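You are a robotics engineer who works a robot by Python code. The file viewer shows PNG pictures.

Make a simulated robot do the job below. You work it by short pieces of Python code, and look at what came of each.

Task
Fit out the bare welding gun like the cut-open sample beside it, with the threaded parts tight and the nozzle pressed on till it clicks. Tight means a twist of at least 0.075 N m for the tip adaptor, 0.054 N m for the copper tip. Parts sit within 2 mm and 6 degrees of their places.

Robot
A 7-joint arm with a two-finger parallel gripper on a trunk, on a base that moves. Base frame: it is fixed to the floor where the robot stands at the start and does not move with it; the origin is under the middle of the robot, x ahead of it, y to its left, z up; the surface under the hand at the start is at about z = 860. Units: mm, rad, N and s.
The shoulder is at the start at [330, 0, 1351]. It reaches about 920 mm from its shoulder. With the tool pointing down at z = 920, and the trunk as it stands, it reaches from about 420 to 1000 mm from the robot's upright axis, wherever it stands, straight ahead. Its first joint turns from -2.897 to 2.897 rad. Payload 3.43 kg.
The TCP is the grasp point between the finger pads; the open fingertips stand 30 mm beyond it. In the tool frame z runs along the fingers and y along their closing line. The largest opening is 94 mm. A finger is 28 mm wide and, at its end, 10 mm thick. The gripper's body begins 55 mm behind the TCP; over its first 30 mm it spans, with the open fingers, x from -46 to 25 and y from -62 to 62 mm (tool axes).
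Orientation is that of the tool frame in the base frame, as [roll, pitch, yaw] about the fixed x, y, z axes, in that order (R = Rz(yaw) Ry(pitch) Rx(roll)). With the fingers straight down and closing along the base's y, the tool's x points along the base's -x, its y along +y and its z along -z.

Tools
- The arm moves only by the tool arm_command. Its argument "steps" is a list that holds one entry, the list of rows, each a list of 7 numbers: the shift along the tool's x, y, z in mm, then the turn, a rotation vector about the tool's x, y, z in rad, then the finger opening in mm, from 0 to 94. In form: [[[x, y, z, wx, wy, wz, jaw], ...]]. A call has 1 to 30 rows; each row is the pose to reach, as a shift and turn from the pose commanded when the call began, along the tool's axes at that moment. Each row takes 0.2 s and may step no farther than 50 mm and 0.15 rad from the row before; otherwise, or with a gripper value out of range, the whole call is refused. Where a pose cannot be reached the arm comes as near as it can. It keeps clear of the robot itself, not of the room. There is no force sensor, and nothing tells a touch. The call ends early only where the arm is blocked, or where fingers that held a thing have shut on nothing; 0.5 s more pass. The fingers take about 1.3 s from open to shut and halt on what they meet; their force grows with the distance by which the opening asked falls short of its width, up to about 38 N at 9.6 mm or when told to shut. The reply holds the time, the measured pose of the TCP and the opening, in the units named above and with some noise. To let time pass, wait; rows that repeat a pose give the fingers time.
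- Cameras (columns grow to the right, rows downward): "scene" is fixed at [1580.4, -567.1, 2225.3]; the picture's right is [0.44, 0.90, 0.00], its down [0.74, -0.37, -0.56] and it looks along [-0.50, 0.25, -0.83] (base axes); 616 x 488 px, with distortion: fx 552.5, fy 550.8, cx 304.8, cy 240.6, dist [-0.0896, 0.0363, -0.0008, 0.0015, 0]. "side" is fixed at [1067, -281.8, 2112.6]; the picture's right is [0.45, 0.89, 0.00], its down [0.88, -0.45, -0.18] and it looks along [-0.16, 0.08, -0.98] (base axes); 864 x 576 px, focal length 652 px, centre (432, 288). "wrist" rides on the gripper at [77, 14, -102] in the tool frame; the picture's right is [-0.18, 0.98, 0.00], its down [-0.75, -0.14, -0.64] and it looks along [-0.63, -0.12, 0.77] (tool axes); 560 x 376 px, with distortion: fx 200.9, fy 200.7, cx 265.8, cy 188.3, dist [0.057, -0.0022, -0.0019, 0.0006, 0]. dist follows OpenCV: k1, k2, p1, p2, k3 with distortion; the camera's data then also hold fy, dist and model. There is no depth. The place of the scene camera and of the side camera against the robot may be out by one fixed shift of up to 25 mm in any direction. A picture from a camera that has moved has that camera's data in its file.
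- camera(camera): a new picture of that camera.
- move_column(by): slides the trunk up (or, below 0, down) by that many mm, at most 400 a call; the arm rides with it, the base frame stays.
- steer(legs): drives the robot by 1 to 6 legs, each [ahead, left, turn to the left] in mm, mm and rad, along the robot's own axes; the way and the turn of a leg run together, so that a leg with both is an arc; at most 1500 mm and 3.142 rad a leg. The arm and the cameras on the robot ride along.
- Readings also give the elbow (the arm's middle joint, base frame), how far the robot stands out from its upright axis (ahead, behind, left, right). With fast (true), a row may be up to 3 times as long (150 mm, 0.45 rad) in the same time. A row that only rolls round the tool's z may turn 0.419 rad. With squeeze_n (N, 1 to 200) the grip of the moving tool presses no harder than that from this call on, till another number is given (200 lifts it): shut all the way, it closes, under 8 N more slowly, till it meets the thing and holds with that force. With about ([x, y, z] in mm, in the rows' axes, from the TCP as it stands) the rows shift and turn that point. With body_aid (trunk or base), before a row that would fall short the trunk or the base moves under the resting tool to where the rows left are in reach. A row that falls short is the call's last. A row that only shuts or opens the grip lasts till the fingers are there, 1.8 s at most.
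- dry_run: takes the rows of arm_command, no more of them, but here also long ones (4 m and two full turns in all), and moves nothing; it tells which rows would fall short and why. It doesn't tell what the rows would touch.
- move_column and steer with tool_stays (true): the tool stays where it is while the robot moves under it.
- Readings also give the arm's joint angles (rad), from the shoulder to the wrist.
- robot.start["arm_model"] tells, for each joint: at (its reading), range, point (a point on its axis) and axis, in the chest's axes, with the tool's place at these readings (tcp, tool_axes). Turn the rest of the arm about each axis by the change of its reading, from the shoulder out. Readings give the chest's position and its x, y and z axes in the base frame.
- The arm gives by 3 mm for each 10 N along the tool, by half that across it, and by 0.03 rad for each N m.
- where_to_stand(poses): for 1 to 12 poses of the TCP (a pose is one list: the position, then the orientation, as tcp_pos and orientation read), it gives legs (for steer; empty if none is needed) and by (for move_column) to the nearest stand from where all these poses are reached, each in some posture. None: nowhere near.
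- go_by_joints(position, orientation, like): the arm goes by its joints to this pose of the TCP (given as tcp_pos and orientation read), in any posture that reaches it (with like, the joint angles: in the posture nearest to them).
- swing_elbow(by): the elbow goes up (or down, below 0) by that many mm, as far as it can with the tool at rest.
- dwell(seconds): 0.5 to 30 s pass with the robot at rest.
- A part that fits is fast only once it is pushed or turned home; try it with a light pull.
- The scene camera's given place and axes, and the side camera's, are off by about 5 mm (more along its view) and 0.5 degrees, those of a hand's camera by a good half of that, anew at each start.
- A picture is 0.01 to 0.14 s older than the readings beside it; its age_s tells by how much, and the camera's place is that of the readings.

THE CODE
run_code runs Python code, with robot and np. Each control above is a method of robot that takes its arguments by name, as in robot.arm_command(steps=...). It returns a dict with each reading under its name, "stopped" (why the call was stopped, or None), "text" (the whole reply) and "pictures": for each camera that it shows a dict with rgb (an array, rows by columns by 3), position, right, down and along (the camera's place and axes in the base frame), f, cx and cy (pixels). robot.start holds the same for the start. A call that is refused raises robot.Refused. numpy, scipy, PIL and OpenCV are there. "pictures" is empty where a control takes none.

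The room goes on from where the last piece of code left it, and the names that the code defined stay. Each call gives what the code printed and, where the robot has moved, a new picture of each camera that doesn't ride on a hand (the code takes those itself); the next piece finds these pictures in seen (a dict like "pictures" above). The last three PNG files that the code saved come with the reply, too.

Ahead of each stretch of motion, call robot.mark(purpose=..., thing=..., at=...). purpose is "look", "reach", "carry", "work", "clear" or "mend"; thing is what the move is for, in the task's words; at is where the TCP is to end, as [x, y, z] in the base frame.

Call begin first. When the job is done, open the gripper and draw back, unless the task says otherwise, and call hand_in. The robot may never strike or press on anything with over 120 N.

Request:
begin()

```text
The code runs in /workdir/runs/start0.
time_s: 0.0
tcp_pos: [626.8, -281.3, 1189.3]
orientation: [3.141, 0.0, -3.14]
gripper_width: 94.4
joint angles: [-0.175, 1.417, 1.321, 1.915, -1.508, -1.857, -1.712]
elbow: [702.8, 26.7, 1300.9]
trunk travel left (down, up): [-546.0, 64.0]
robot x, y, heading: [1.4, -2.8, 0.002]
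stands out: [775.0, 450.0, 290.0, 344.0]
chest position: [329.8, -0.2, 1350.0]
chest axes: [[1.0, 0.0, -0.0002], [0.0, 1.0, 0.0], [0.0002, 0.0, 1.0]]
at 0 s; pictures: scene, side
```

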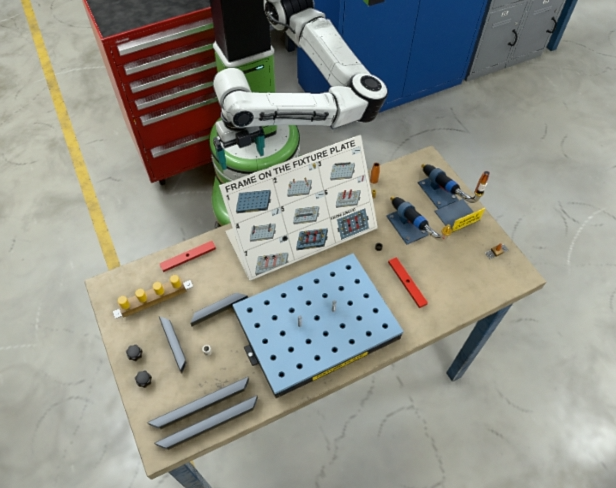

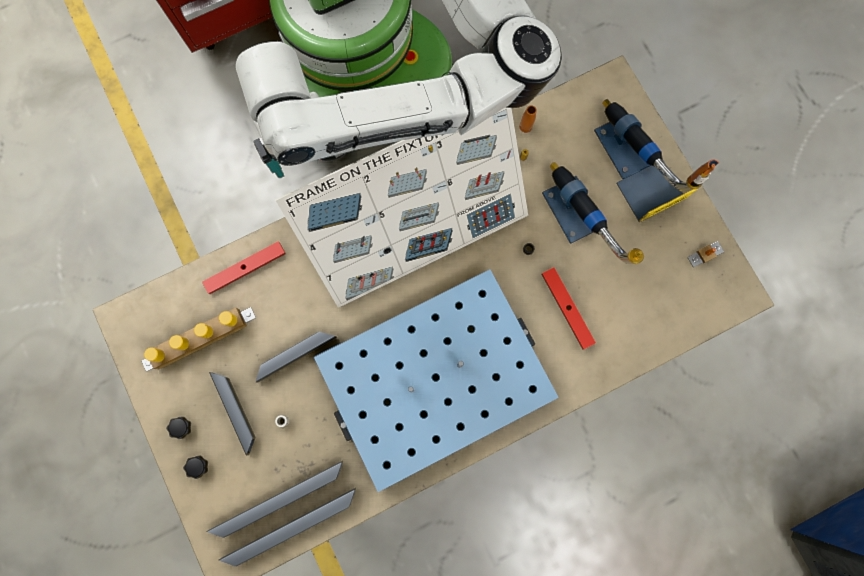

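```python
from PIL import Image
import cv2, json
S=robot.start
for k,v in S.items():
    if k not in('pictures','text'): print(k,v)
for c,p in S['pictures'].items():
    print(c,{k:(v if k!='rgb' else v.shape) for k,v in p.items()})
def crop(p,box,s,name):
    im=Image.fromarray(p['rgb'] if isinstance(p,dict) else p).crop(box)
    im=im.resize((int(im.width*s),int(im.height*s)),Image.BICUBIC); im.save(name)
crop(S['pictures']['side'],(490,70,780,320),4.5,'a.png')
crop(S['pictures']['scene'],(350,140,550,290),6,'b.png')
r=robot.camera(camera='wrist')
print(r['text'])
Image.fromarray(r['pictures']['wrist']['rgb']).resize((1120,752),Image.BICUBIC).save('c.png')
print({k:(v if k!='rgb' else v.shape) for k,v in r['pictures']['wrist'].items()})
```

```text
stopped None
time_s 0.0
tcp_pos [626.8, -281.3, 1189.3]
orientation [3.141, 0.0, -3.14]
gripper_width 94.4
joint angles [-0.175, 1.417, 1.321, 1.915, -1.508, -1.857, -1.712]
elbow [702.8, 26.7, 1300.9]
trunk travel left (down, up) [-546.0, 64.0]
robot x, y, heading [1.4, -2.8, 0.002]
stands out [775.0, 450.0, 290.0, 344.0]
chest position [329.8, -0.2, 1350.0]
chest axes [[1.0, 0.0, -0.0002], [0.0, 1.0, 0.0], [0.0002, 0.0, 1.0]]
arm_model {'at': [-0.17366, 1.41791, 1.32087, 1.91445, -1.50727, -1.85616, -1.71234], 'range': [[-2.86234, 2.86234], [-1.15192, 2.16421], [-2.56563, 2.56563], [0.03491, 2.56563], [-2.86234, 2.86234], [-2.00713, 2.00713], [-3.00197, 3.00197]], 'point': [[-0.3, 0.0, 100.3], [-0.3, 0.0, 0.3], [108.1, 19.0, -16.6], [368.6, 27.8, -47.0], [391.3, -78.1, -19.6], [297.0, -281.6, 43.4], [297.0, -281.5, -26.6]], 'axis': [[0.0002, 0.0, -1.0], [0.1728, -0.985, 0.0], [0.9735, 0.1708, -0.1521], [-0.1024, -0.2692, -0.9576], [-0.1354, -0.95, 0.2815], [-0.99, 0.1411, -0.0002], [0.0002, 0.0, -1.0]], 'slides': [False,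 False, False, False, False, False, False], 'tcp': [297.0, -281.5, -161.6], 'tool_axes': [[-1.0, 0.0, -0.0002], [0.0, 1.0, 0.0], [0.0002, 0.0, -1.0]]}
scene {'position': array([1580.4, -567.1, 2225.3]), 'right': array([0.4434, 0.8963, 0.    ]), 'down': array([ 0.7421, -0.3671, -0.5607]), 'along': array([-0.5026,  0.2486, -0.828 ]), 'f': 552.5, 'cx': 304.8, 'cy': 240.6, 'fy': 550.8, 'dist': array([-0.0896,  0.0363, -0.0008,  0.0015,  0.    ]), 'model': 'radial', 'age_s': 0.056, 'rgb': (488, 616, 3)}
wrist {'position': array([ 549.9, -265.8, 1291.1]), 'right': array([ 1.837e-01,  9.830e-01, -7.000e-04]), 'down': array([ 0.755 , -0.1407,  0.6404]), 'along': array([ 0.6295, -0.1182, -0.7681]), 'f': 200.9, 'cx': 265.8, 'cy': 188.3, 'fy': 200.7, 'dist': array([ 0.057 , -0.0022, -0.0019,  0.0006,  0.    ]), 'model': 'radial', 'age_s': 0.047, 'rgb': (376, 560, 3)}
side {'position': array([1067. , -281.8, 2112.6]), 'right': array([0.4525, 0.8917, 0.    ]), 'down': array([ 0.8771, -0.4451, -0.1805]), 'along': array([-0.1609,  0.0817, -0.9836]), 'f': 652.3, 'cx': 432.0, 'cy': 288.0, 'age_s': 0.081, 'rgb': (576, 864, 3)}
taken
{'position': array([ 549.9, -265.8, 1291.1]), 'right': array([ 1.837e-01,  9.830e-01, -7.000e-04]), 'down': array([ 0.755 , -0.1407,  0.6404]), 'along': array([ 0.6295, -0.1182, -0.7681]), 'f': 200.9, 'cx': 265.8, 'cy': 188.3, 'fy': 200.7, 'dist': array([ 0.057 , -0.0022, -0.0019,  0.0006,  0.    ]), 'model': 'radial', 'age_s': 0.047, 'rgb': (376, 560, 3)}
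at 0 s; pictures: a.png, b.png, c.png
```

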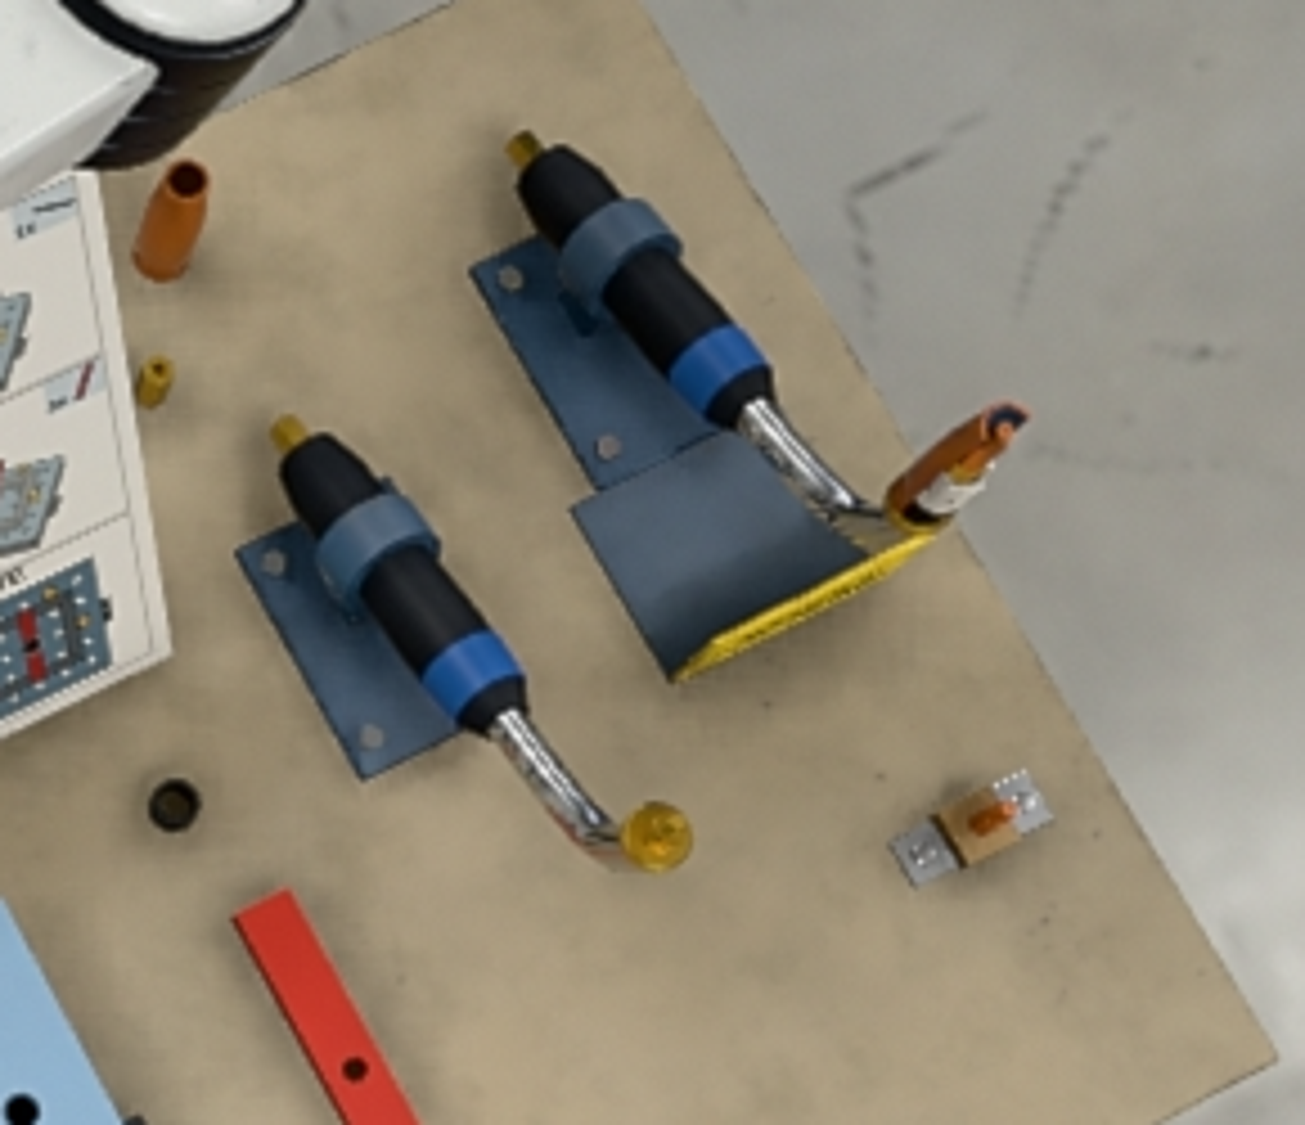

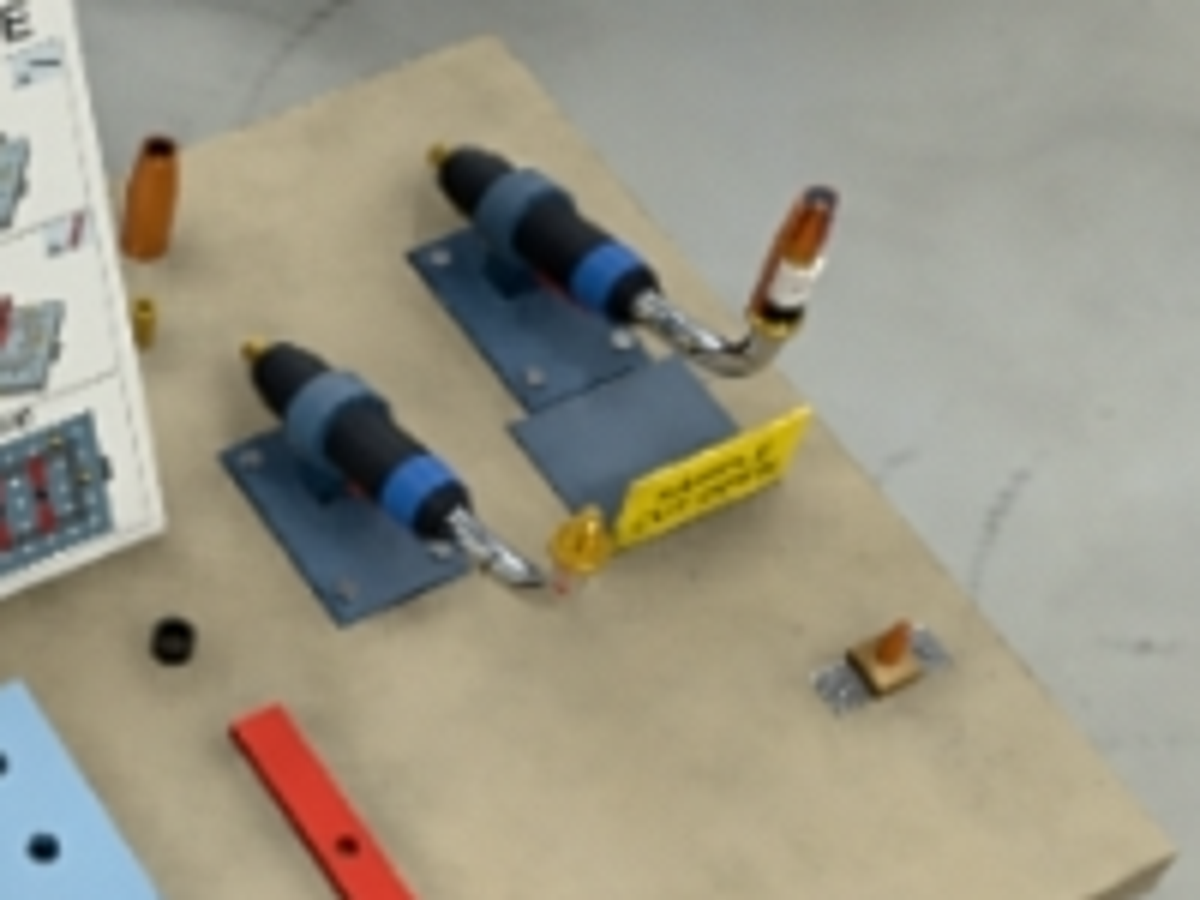

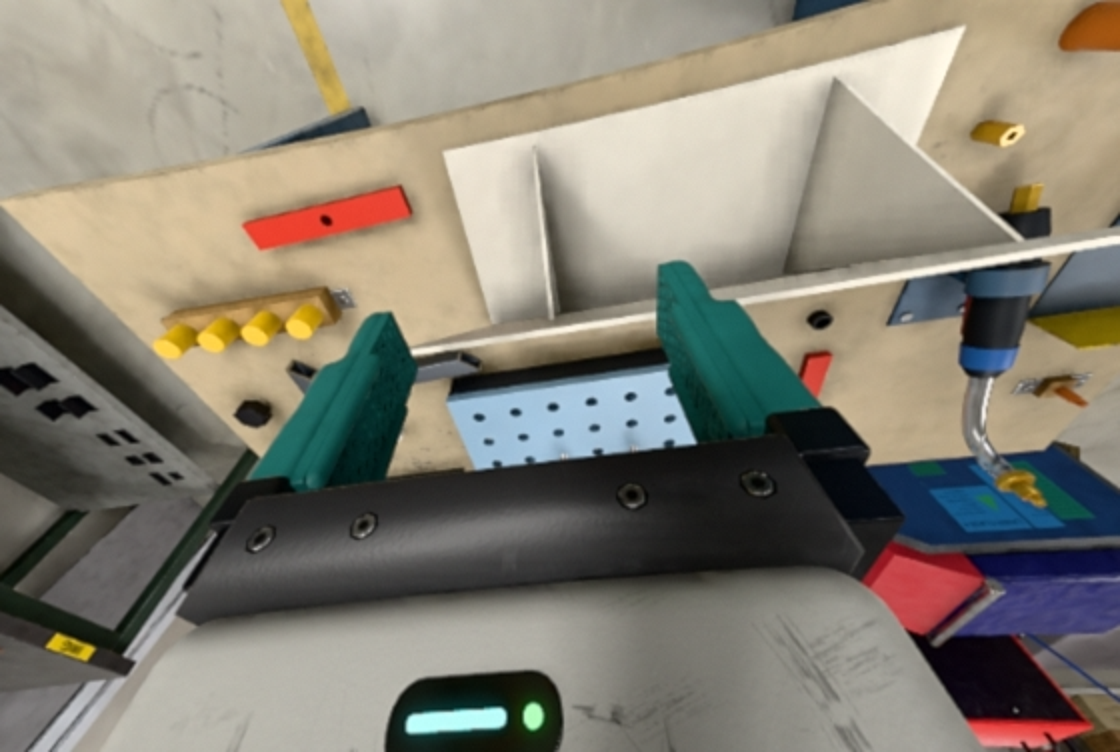

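```python
def avg(cam,n=8):
    ps=[robot.camera(camera=cam)['pictures'][cam] for i in range(n)]
    p=dict(ps[-1]); p['f32']=np.mean([q['rgb'].astype(np.float32) for q in ps],0); p['rgb']=np.clip(p['f32']+.5,0,255).astype(np.uint8)
    for k in('position','right','down','along'): p[k]=np.mean([q[k] for q in ps],0)
    return p
side0=avg('side');scene0=avg('scene');wr0=avg('wrist')
def crop(p,box,s,name=None,grid=0):
    im=Image.fromarray(p['rgb'] if isinstance(p,dict) else p).crop(box)
    im=im.resize((int(im.width*s),int(im.height*s)),Image.LANCZOS)
    if grid:
        from PIL import ImageDraw
        d=ImageDraw.Draw(im)
        for x in range(-(-box[0]//grid)*grid,box[2],grid):
            X=(x-box[0]+.5)*s; d.line([(X,0),(X,8)],fill=(255,0,255)); d.text((X+2,8),str(x),fill=(255,0,255))
        for y in range(-(-box[1]//grid)*grid,box[3],grid):
            Y=(y-box[1]+.5)*s; d.line([(0,Y),(8,Y)],fill=(255,0,255)); d.text((10,Y-5),str(y),fill=(255,0,255))
    if name: im.save(name)
    return im
def hcat(ims,name):
    W=sum(i.width for i in ims);H=max(i.height for i in ims)
    o=Image.new('RGB',(W,H));x=0
    for i in ims:o.paste(i,(x,0));x+=i.width
    o.save(name)
hcat([crop(side0,(675,150,730,200),14,grid=10),crop(scene0,(460,160,500,210),14,grid=10)],'a.png')
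hcat([crop(side0,(605,235,655,275),14,grid=10),crop(scene0,(420,215,465,255),14,grid=10)],'b.png')
hcat([crop(side0,(266,406,296,436),14,grid=10),crop(scene0,(192,334,222,364),14,grid=10),crop(wr0,(480,215,535,265),12,grid=10)],'c.png')
```

```text
at 0 s; pictures: a.png, b.png, c.png
```

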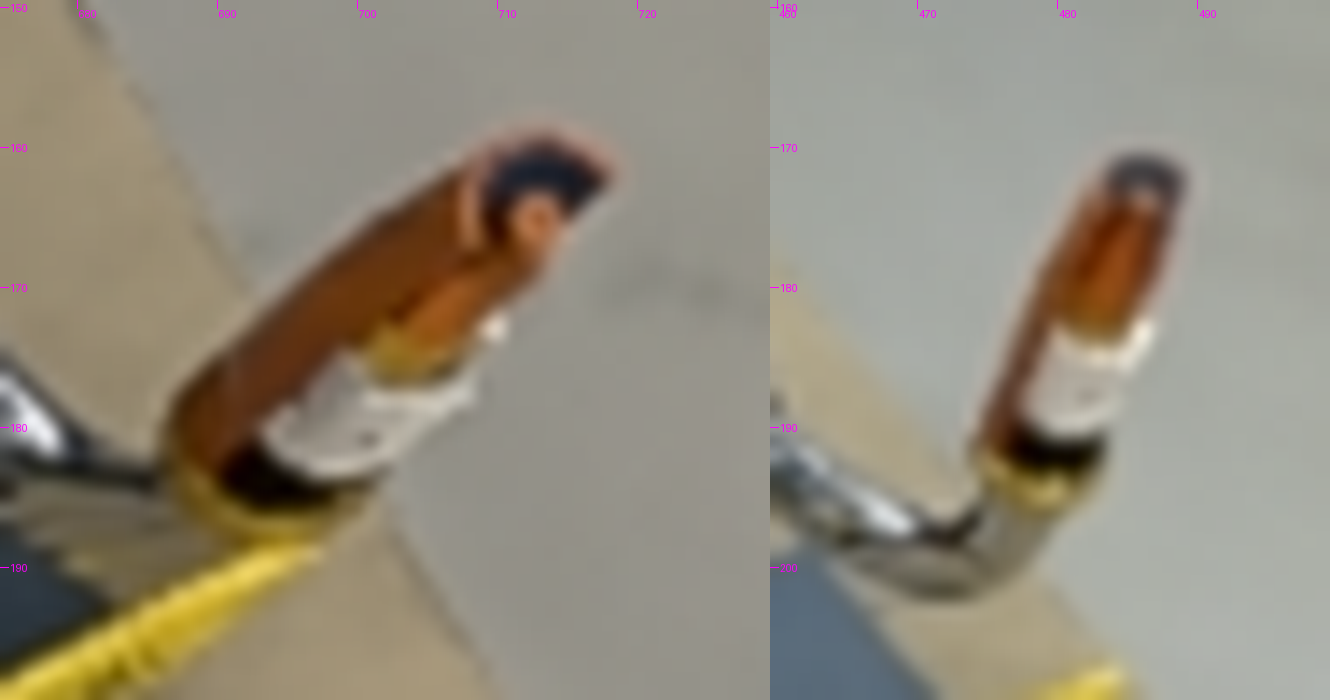

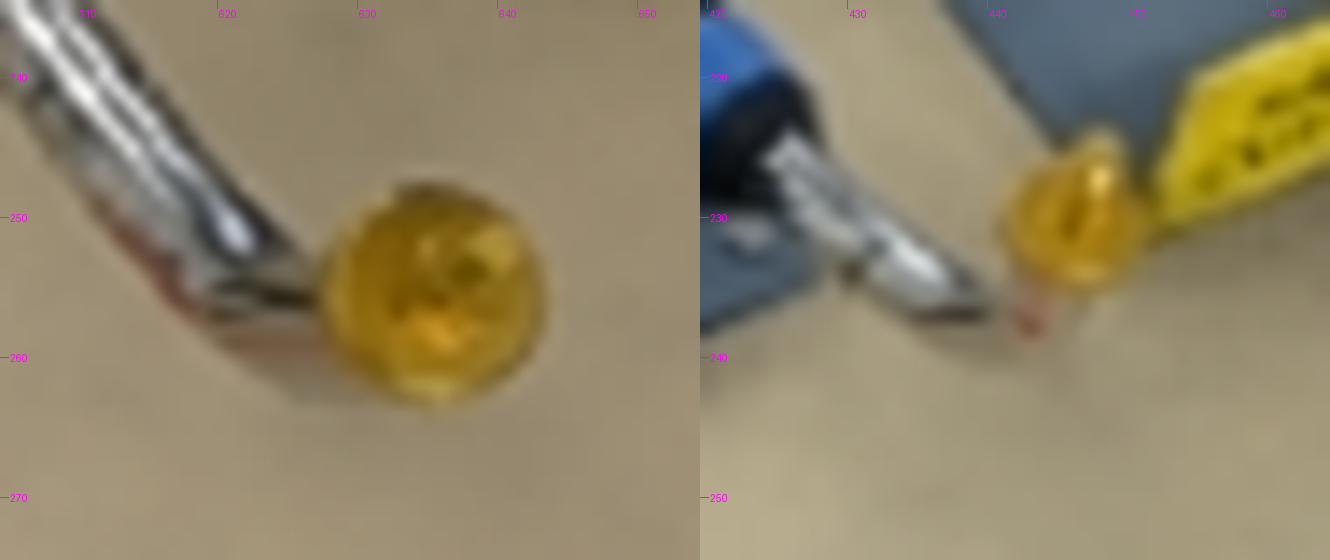

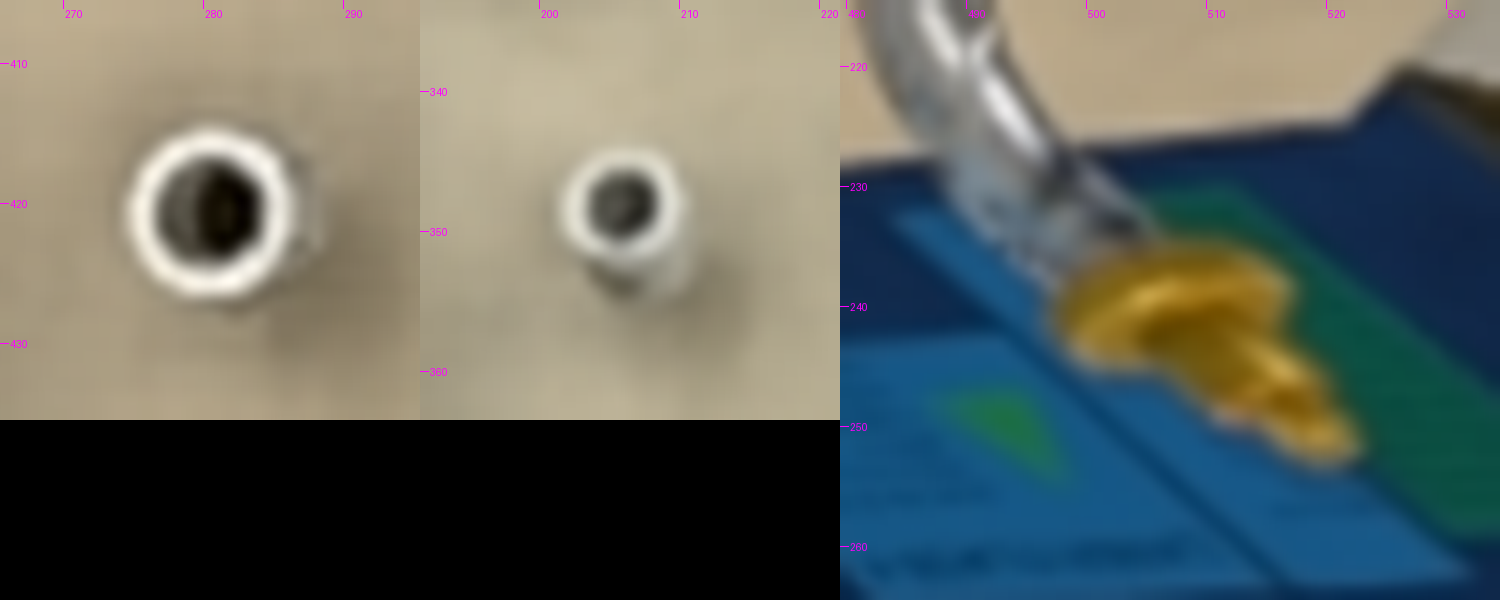

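```python
from scipy.spatial.transform import Rotation as Rot
from scipy.optimize import least_squares
np.set_printoptions(precision=3,suppress=True,linewidth=150)
def KD(p):
    return np.array([[p['f'],0,p['cx']],[0,p.get('fy',p['f']),p['cy']],[0,0,1.]]),np.array(p.get('dist',np.zeros(5)),float)
def Rc(p):
    M=np.array([p['right'],p['down'],p['along']]).T
    u,s,v=np.linalg.svd(M); return u@v
def ray(p,uv):
    K,D=KD(p)
    n=cv2.undistortPointsIter(np.array([[uv]],float),K,D,None,None,(3,100,1e-9))[0,0]
    d=Rc(p)@np.array([n[0],n[1],1]); return np.array(p['position'],float),d/np.linalg.norm(d)
def proj(p,X):
    X=np.asarray(X,float); K,D=KD(p)
    c=(X.reshape(-1,3)-p['position'])@Rc(p)
    x=c[:,0]/c[:,2];y=c[:,1]/c[:,2];r2=x*x+y*y
    k=1+D[0]*r2+D[1]*r2*r2+D[4]*r2**3
    xd=x*k+2*D[2]*x*y+D[3]*(r2+2*x*x); yd=y*k+D[2]*(r2+2*y*y)+2*D[3]*x*y
    o=np.stack([K[0,0]*xd+K[0,2],K[1,1]*yd+K[1,2]],1)
    return o[0] if X.ndim==1 else o
def onz(p,uv,z):
    o,d=ray(p,uv); return o+d*(z-o[2])/d[2]
def tri(obs):
    A=np.zeros((3,3));b=np.zeros(3);rs=[ray(p,uv) for p,uv in obs]
    for o,d in rs:
        M=np.eye(3)-np.outer(d,d);A+=M;b+=M@o
    X=np.linalg.solve(A,b)
    return X,np.array([np.linalg.norm(np.cross(X-o,d)) for o,d in rs])
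print('white top',tri([(side0,(280.5,420.6)),(scene0,(205.8,348))]))
print('stud top',tri([(side0,(638.8,252.5)),(scene0,(448,225.5))]),tri([(side0,(638.8,252.5)),(scene0,(448,225.5)),(wr0,(519.5,251.5))]))
print('flange',tri([(side0,(635.6,255.3)),(scene0,(446,230)),]),tri([(side0,(635.6,255.3)),(scene0,(446,230)),(wr0,(508,241.5))]))
print('sample tip',tri([(side0,(713,165)),(scene0,(486,173.5))]))
print('sample flange',tri([(side0,(694.5,180.5)),(scene0,(478.8,191.5))]))
hcat([crop(side0,(510,100,545,165),12,grid=10),crop(scene0,(360,158,390,203),17,grid=10),crop(wr0,(480,0,560,85),7,grid=10)],'a.png')
hcat([crop(side0,(515,235,545,265),14,grid=10),crop(scene0,(365,232,395,262),14,grid=10),crop(wr0,(395,145,425,175),14,grid=10)],'b.png')
hcat([crop(side0,(685,235,730,270),12,grid=10),crop(scene0,(480,235,515,265),14,grid=10),crop(wr0,(505,175,550,210),12,grid=10)],'c.png')
```

```text
white top (array([ 960.122, -543.54 ,  889.168]), array([3.221, 3.221]))
stud top (array([ 996.633,  137.789, 1061.373]), array([0.043, 0.043])) (array([ 993.222,  143.593, 1050.745]), array([3.032, 1.717, 1.638]))
flange (array([ 996.708,  137.584, 1041.501]), array([0.862, 0.862])) (array([ 992.94 ,  143.975, 1028.861]), array([3.301, 2.434, 1.372]))
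sample tip (array([ 929.641,  292.456, 1120.334]), array([0.234, 0.234]))
sample flange (array([ 928.415,  294.63 , 1042.016]), array([0.358, 0.358]))
at 0 s; pictures: a.png, b.png, c.png
```

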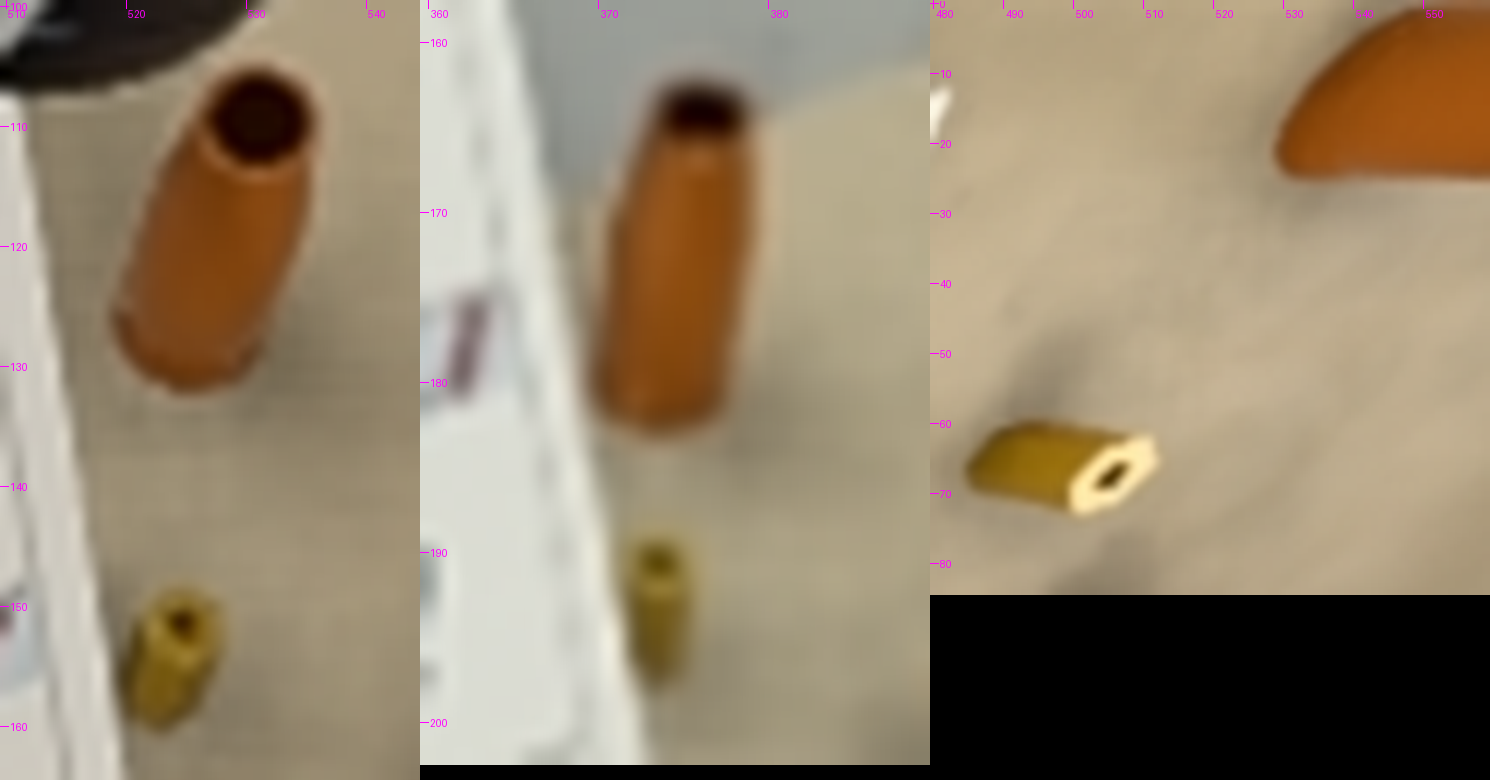

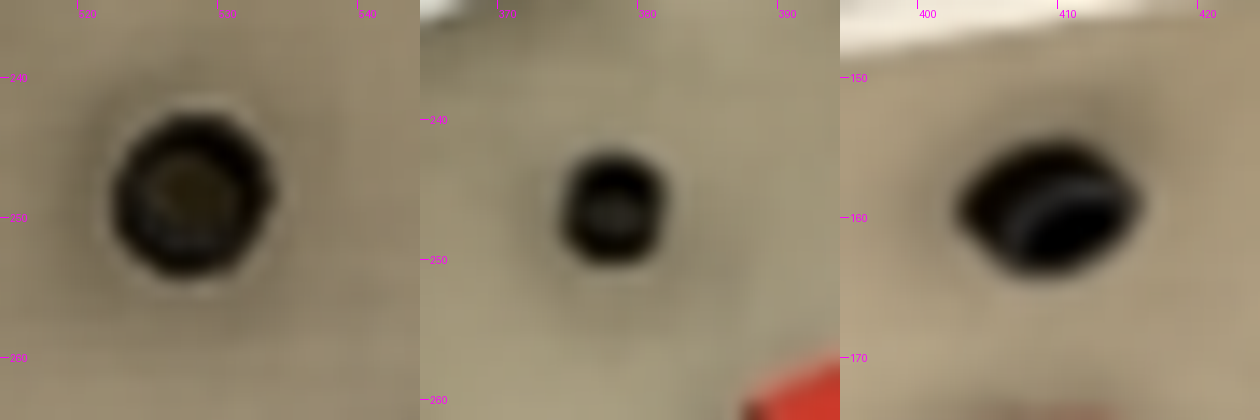

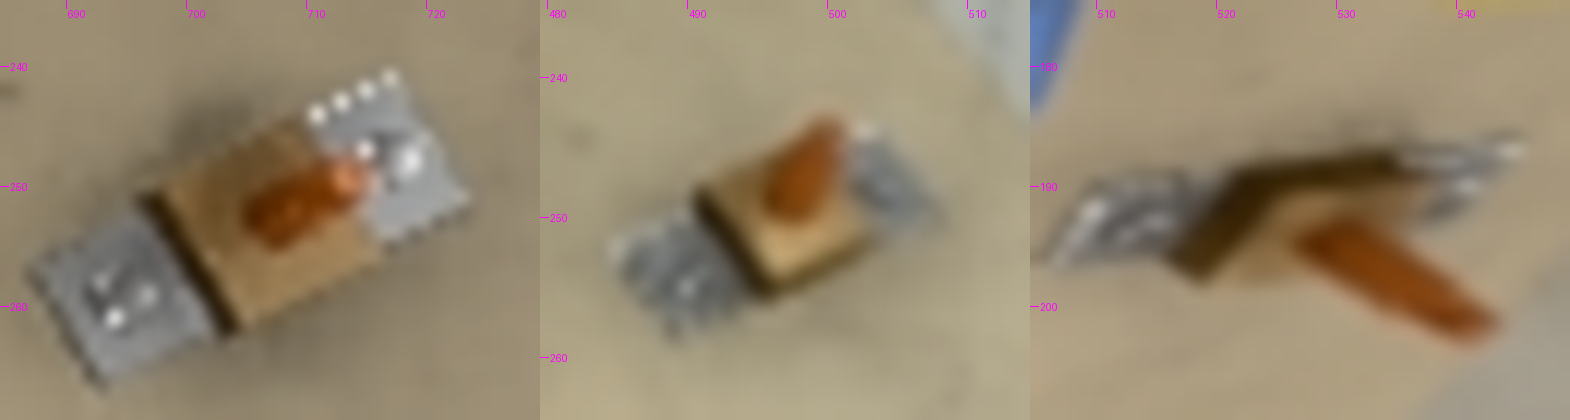

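```python
print('nozzle top',tri([(side0,(531,109.5)),(scene0,(376,164))]))
print('adaptor top',tri([(side0,(524.6,151.4)),(scene0,(373.5,190.6))]),tri([(side0,(524.6,151.4)),(scene0,(373.5,190.6)),(wr0,(505.5,67.5))]))
print('ring',tri([(side0,(528.2,248.5)),(scene0,(378.3,246.3))]),tri([(side0,(528.2,248.5)),(scene0,(378.3,246.3)),(wr0,(409.4,159.4))]))
print('tip top',tri([(side0,(713.5,249.2)),(scene0,(499.8,244))]),tri([(side0,(713.5,249.2)),(scene0,(499.8,244)),(wr0,(541.5,201.7))]))
crop(side0,(260,90,560,320),4.5,'a.png',grid=20)
crop(scene0,(205,120,400,295),6,'b.png',grid=20)
crop(wr0,(0,0,560,260),2.8,'c.png',grid=20)
```

```text
nozzle top (array([657.963, 133.261, 964.256]), array([1.54, 1.54]))
adaptor top (array([710.356,  99.766, 911.465]), array([1.429, 1.429])) (array([699.778, 108.139, 889.35 ]), array([4.432, 3.837, 1.735]))
ring (array([880.387,  19.82 , 884.982]), array([1.625, 1.625])) (array([874.357,  25.078, 866.84 ]), array([4.02 , 3.615, 1.977]))
tip top (array([1044.904,  324.497,  915.201]), array([0.482, 0.482])) (array([1041.277,  333.666,  899.645]), array([3.579, 2.624, 1.401]))
at 0 s; pictures: a.png, b.png, c.png
```

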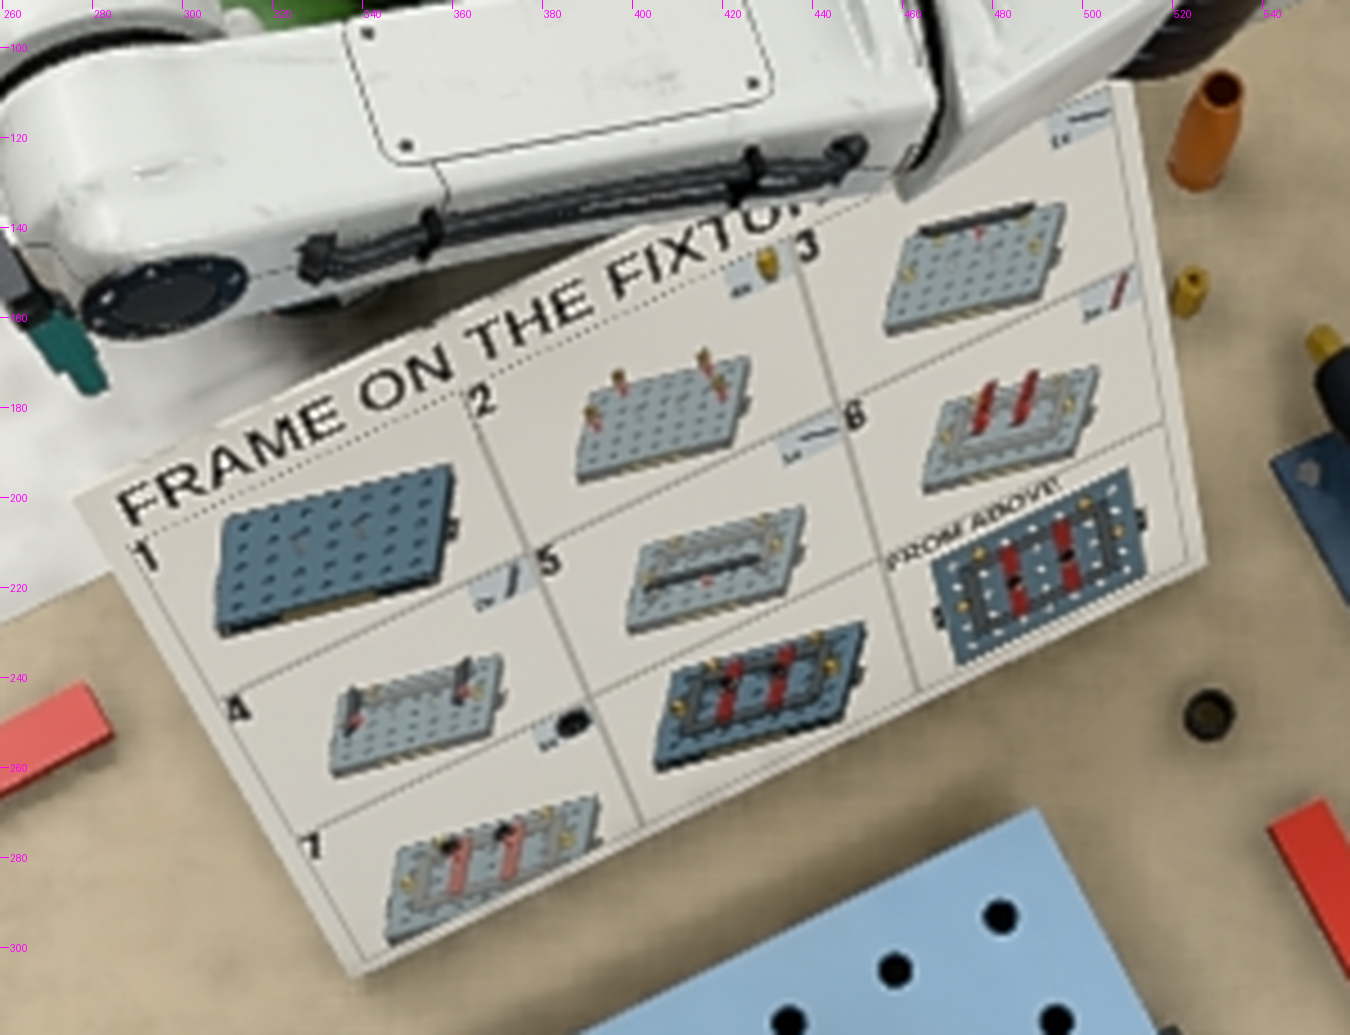

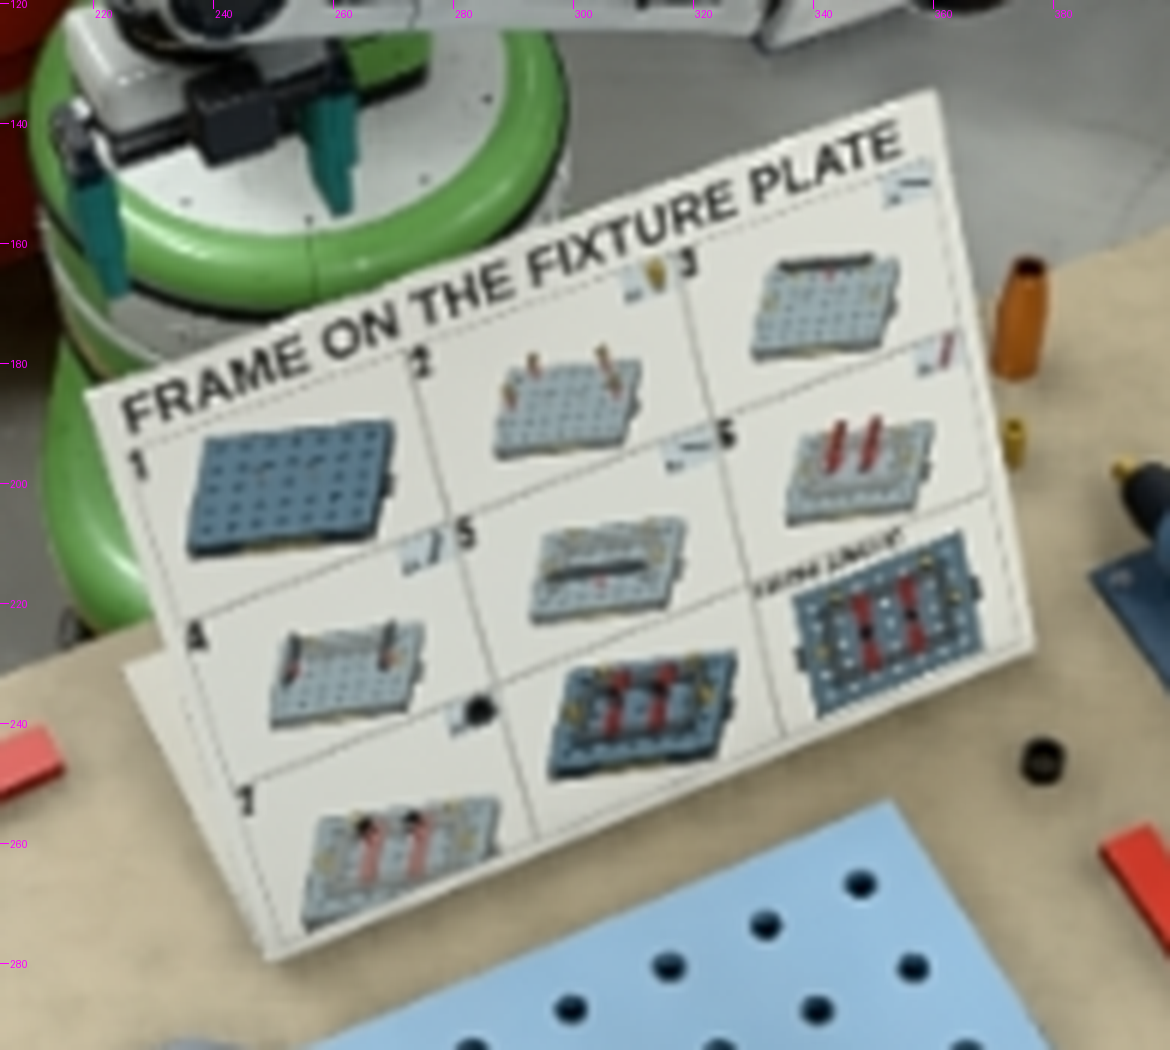

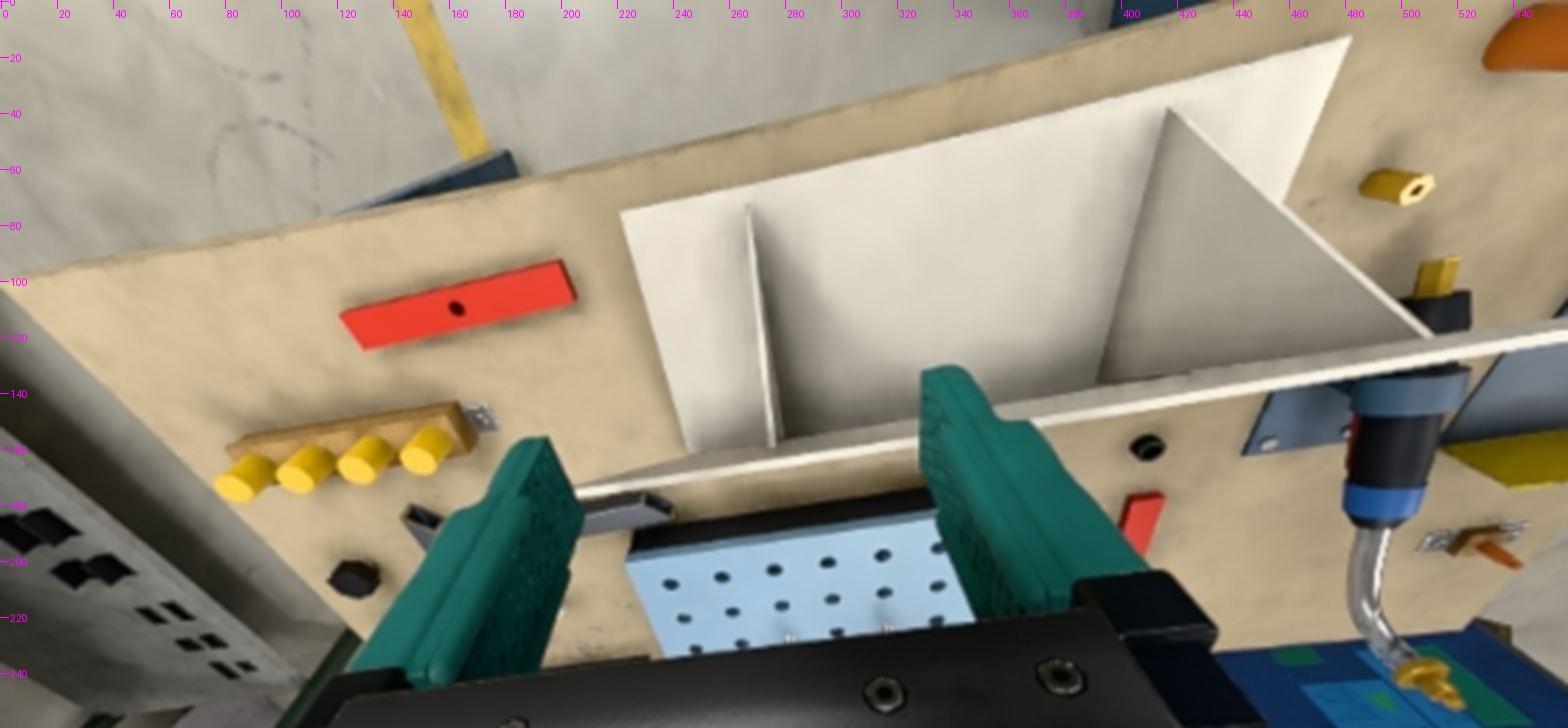

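```python
def blob(p,uv,r=4,dark=True):
    g=p['f32'].mean(2); u,v=uv
    for it in range(4):
        x0,y0=int(round(u)),int(round(v))
        w=g[y0-r:y0+r+1,x0-r:x0+r+1]
        bg=np.median(np.r_[w[0],w[-1],w[:,0],w[:,-1]])
        a=(bg-w) if dark else (w-bg)
        a=np.clip(a-0.25*a.max(),0,0.45*a.max())
        yy,xx=np.mgrid[y0-r:y0+r+1,x0-r:x0+r+1]
        u,v=(a*xx).sum()/a.sum(),(a*yy).sum()/a.sum()
    return np.array([u,v])
# plate holes 7x5 by homography from corners
g=np.array([[0,0],[6,0],[6,4],[0,4]],np.float32)
Hs=cv2.getPerspectiveTransform(g,np.array([[339,366],[482,293.5],[533,389],[387,465]],np.float32))
Hc=cv2.getPerspectiveTransform(g,np.array([[250,310],[348,267],[385,326],[282,375]],np.float32))
def ap(H,i,j):
    q=H@[i,j,1];return q[:2]/q[2]
OBS={}
for i in range(7):
    for j in range(5):
        if j==2 and i in(2,4):continue
        OBS['h%d%d'%(i,j)]=[('side',side0,blob(side0,ap(Hs,i,j),6)),('scene',scene0,blob(scene0,ap(Hc,i,j),5))]
wh={(0,0):(671,584),(1,0):(722,577),(2,0):(774,570),(3,0):(828,562),(4,0):(883,555),(0,1):(684,618),(1,1):(733,612),(2,1):(782,605),(3,1):(832,599),(4,1):(884,592),(5,1):(937,586),(1,2):(742,644)}
for (i,j),uv in wh.items():
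    OBS['h%d%d'%(i,j)].append(('wrist',wr0,blob(wr0,np.array(uv)/2.8-.5,4)))
OBS['red']=[('side',side0,blob(side0,(243.5,266.5),4)),('scene',scene0,blob(scene0,(188,256),3)),('wrist',wr0,blob(wr0,(162.7,109.7),5))]
OBS['stud']=[('side',side0,(638.8,252.5)),('scene',scene0,(448,225.5)),('wrist',wr0,(519.5,251.5))]
OBS['adap']=[('side',side0,(524.6,151.4)),('scene',scene0,(373.5,190.6)),('wrist',wr0,(505.5,67.5))]
OBS['ring']=[('side',side0,(528.2,248.5)),('scene',scene0,(378.3,246.3)),('wrist',wr0,(409.4,159.4))]
OBS['tip']=[('side',side0,(713.5,249.2)),('scene',scene0,(499.8,244)),('wrist',wr0,(541.5,201.7))]
OBS['white']=[('side',side0,(280.5,420.6)),('scene',scene0,(205.8,348))]
OBS['noz']=[('side',side0,(531,109.5)),('scene',scene0,(376,164))]
OBS['samp']=[('side',side0,(713,165)),('scene',scene0,(486,173.5))]
OBS['bTL']=[('side',side0,(275.7,200.2)),('scene',scene0,(218.7,184.7))]
OBS['bTR']=[('side',side0,(510.8,107.7)),('scene',scene0,(360.5,134.3))]
OBS['bBR']=[('side',side0,(527.7,215.1)),('scene',scene0,(377.2,227.5))]
OBS['bBL']=[('side',side0,(338.4,306.6)),('scene',scene0,(249.5,279.8))]
OBS['bfoot']=[('wrist',wr0,(221,75.4)),('scene',scene0,(225,230.7))]
def adj(p,dt,dr,local=False):
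    q=dict(p);R=Rc(p)
    q['position']=np.array(p['position'])+(R@dt if local else dt)
    R=R@Rot.from_rotvec(dr).as_matrix()
    q['right'],q['down'],q['along']=R.T
    return q
names=list(OBS)
X0=np.array([tri([(p,uv) for c,p,uv in OBS[n]])[0] for n in names])
def cams(x): return {'side':adj(side0,x[0:3]+x[18:21],x[3:6]),'scene':adj(scene0,x[6:9]+x[18:21],x[9:12]),'wrist':adj(wr0,x[12:15],x[15:18],True)}
def res(x):
    C=cams(x);P=x[21:].reshape(-1,3);r=[x[0:3]/4,x[3:6]/.006,x[6:9]/4,x[9:12]/.006,x[12:15]/2,x[15:18]/.004,x[18:21]/12]
    for n,X in zip(names,P):
        for c,p,uv in OBS[n]: r.append((proj(C[c],X)-uv)/(0.2 if n[0]=='h' else 0.5))
    hz=np.array([X[2] for n,X in zip(names,P) if n[0]=='h']); r.append((hz-hz.mean())/0.2)
    return np.concatenate(r)
s=least_squares(res,np.r_[np.zeros(21),X0.ravel()],x_scale='jac')
print(s.cost,s.x[:21].reshape(-1,3)); C0=cams(s.x); BA0=s.x[:21].copy()
P0=dict(zip(names,s.x[21:].reshape(-1,3)))
for n in names:
    if n[0]!='h' or n in('h00','h60','h04','h64'):print(n,P0[n])
print('finger tips',proj(C0['scene'],np.array([[626.8,-281.3-52,1159.3],[626.8,-281.3+52,1159.3]])),proj(C0['side'],np.array([[626.8,-281.3-52,1159.3]])))
for n,uv in dict(a=(94,311),b=(624,56),c=(773,305)).items(): print(n,onz(C0['side'],uv,860))
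crop(scene0,(190,0,410,230),5,'a.png',grid=20)
crop(side0,(220,0,580,200),4,'b.png',grid=20)
```

```text
192.76862005330315 [[-2.266 -2.648  3.887]
 [ 0.    -0.001 -0.002]
 [ 1.448  2.625 -3.381]
 [-0.002 -0.002  0.   ]
 [ 0.043  0.073  0.225]
 [ 0.016  0.003  0.006]
 [-7.376 -0.201  4.559]]
h00 [ 909.658 -404.468  907.083]
h04 [1109.711 -404.041  907.164]
h60 [ 909.328 -104.988  907.181]
h64 [1109.201 -104.901  907.146]
red [ 646.652 -494.39   864.666]
stud [ 985.075  141.875 1049.926]
adap [692.199 105.723 894.226]
ring [865.813  24.236 866.735]
tip [1033.349  333.108  899.135]
white [ 950.559 -547.548  882.74 ]
noz [635.951 142.156 940.723]
samp [ 914.698  303.78  1103.09 ]
bTL [ 656.362 -360.621 1130.034]
bTR [ 705.693   27.333 1183.565]
bBR [805.223  55.771 866.804]
bBL [ 801.358 -360.791  864.63 ]
bfoot [ 609.642 -359.682  862.687]
finger tips [[223.398 165.982]
 [260.367 152.683]] [[279.203 170.317]]
a [ 593.146 -790.77   860.   ]
b [589.326 403.166 860.   ]
c [1180.911  399.227  860.   ]
at 0 s; pictures: a.png, b.png
```

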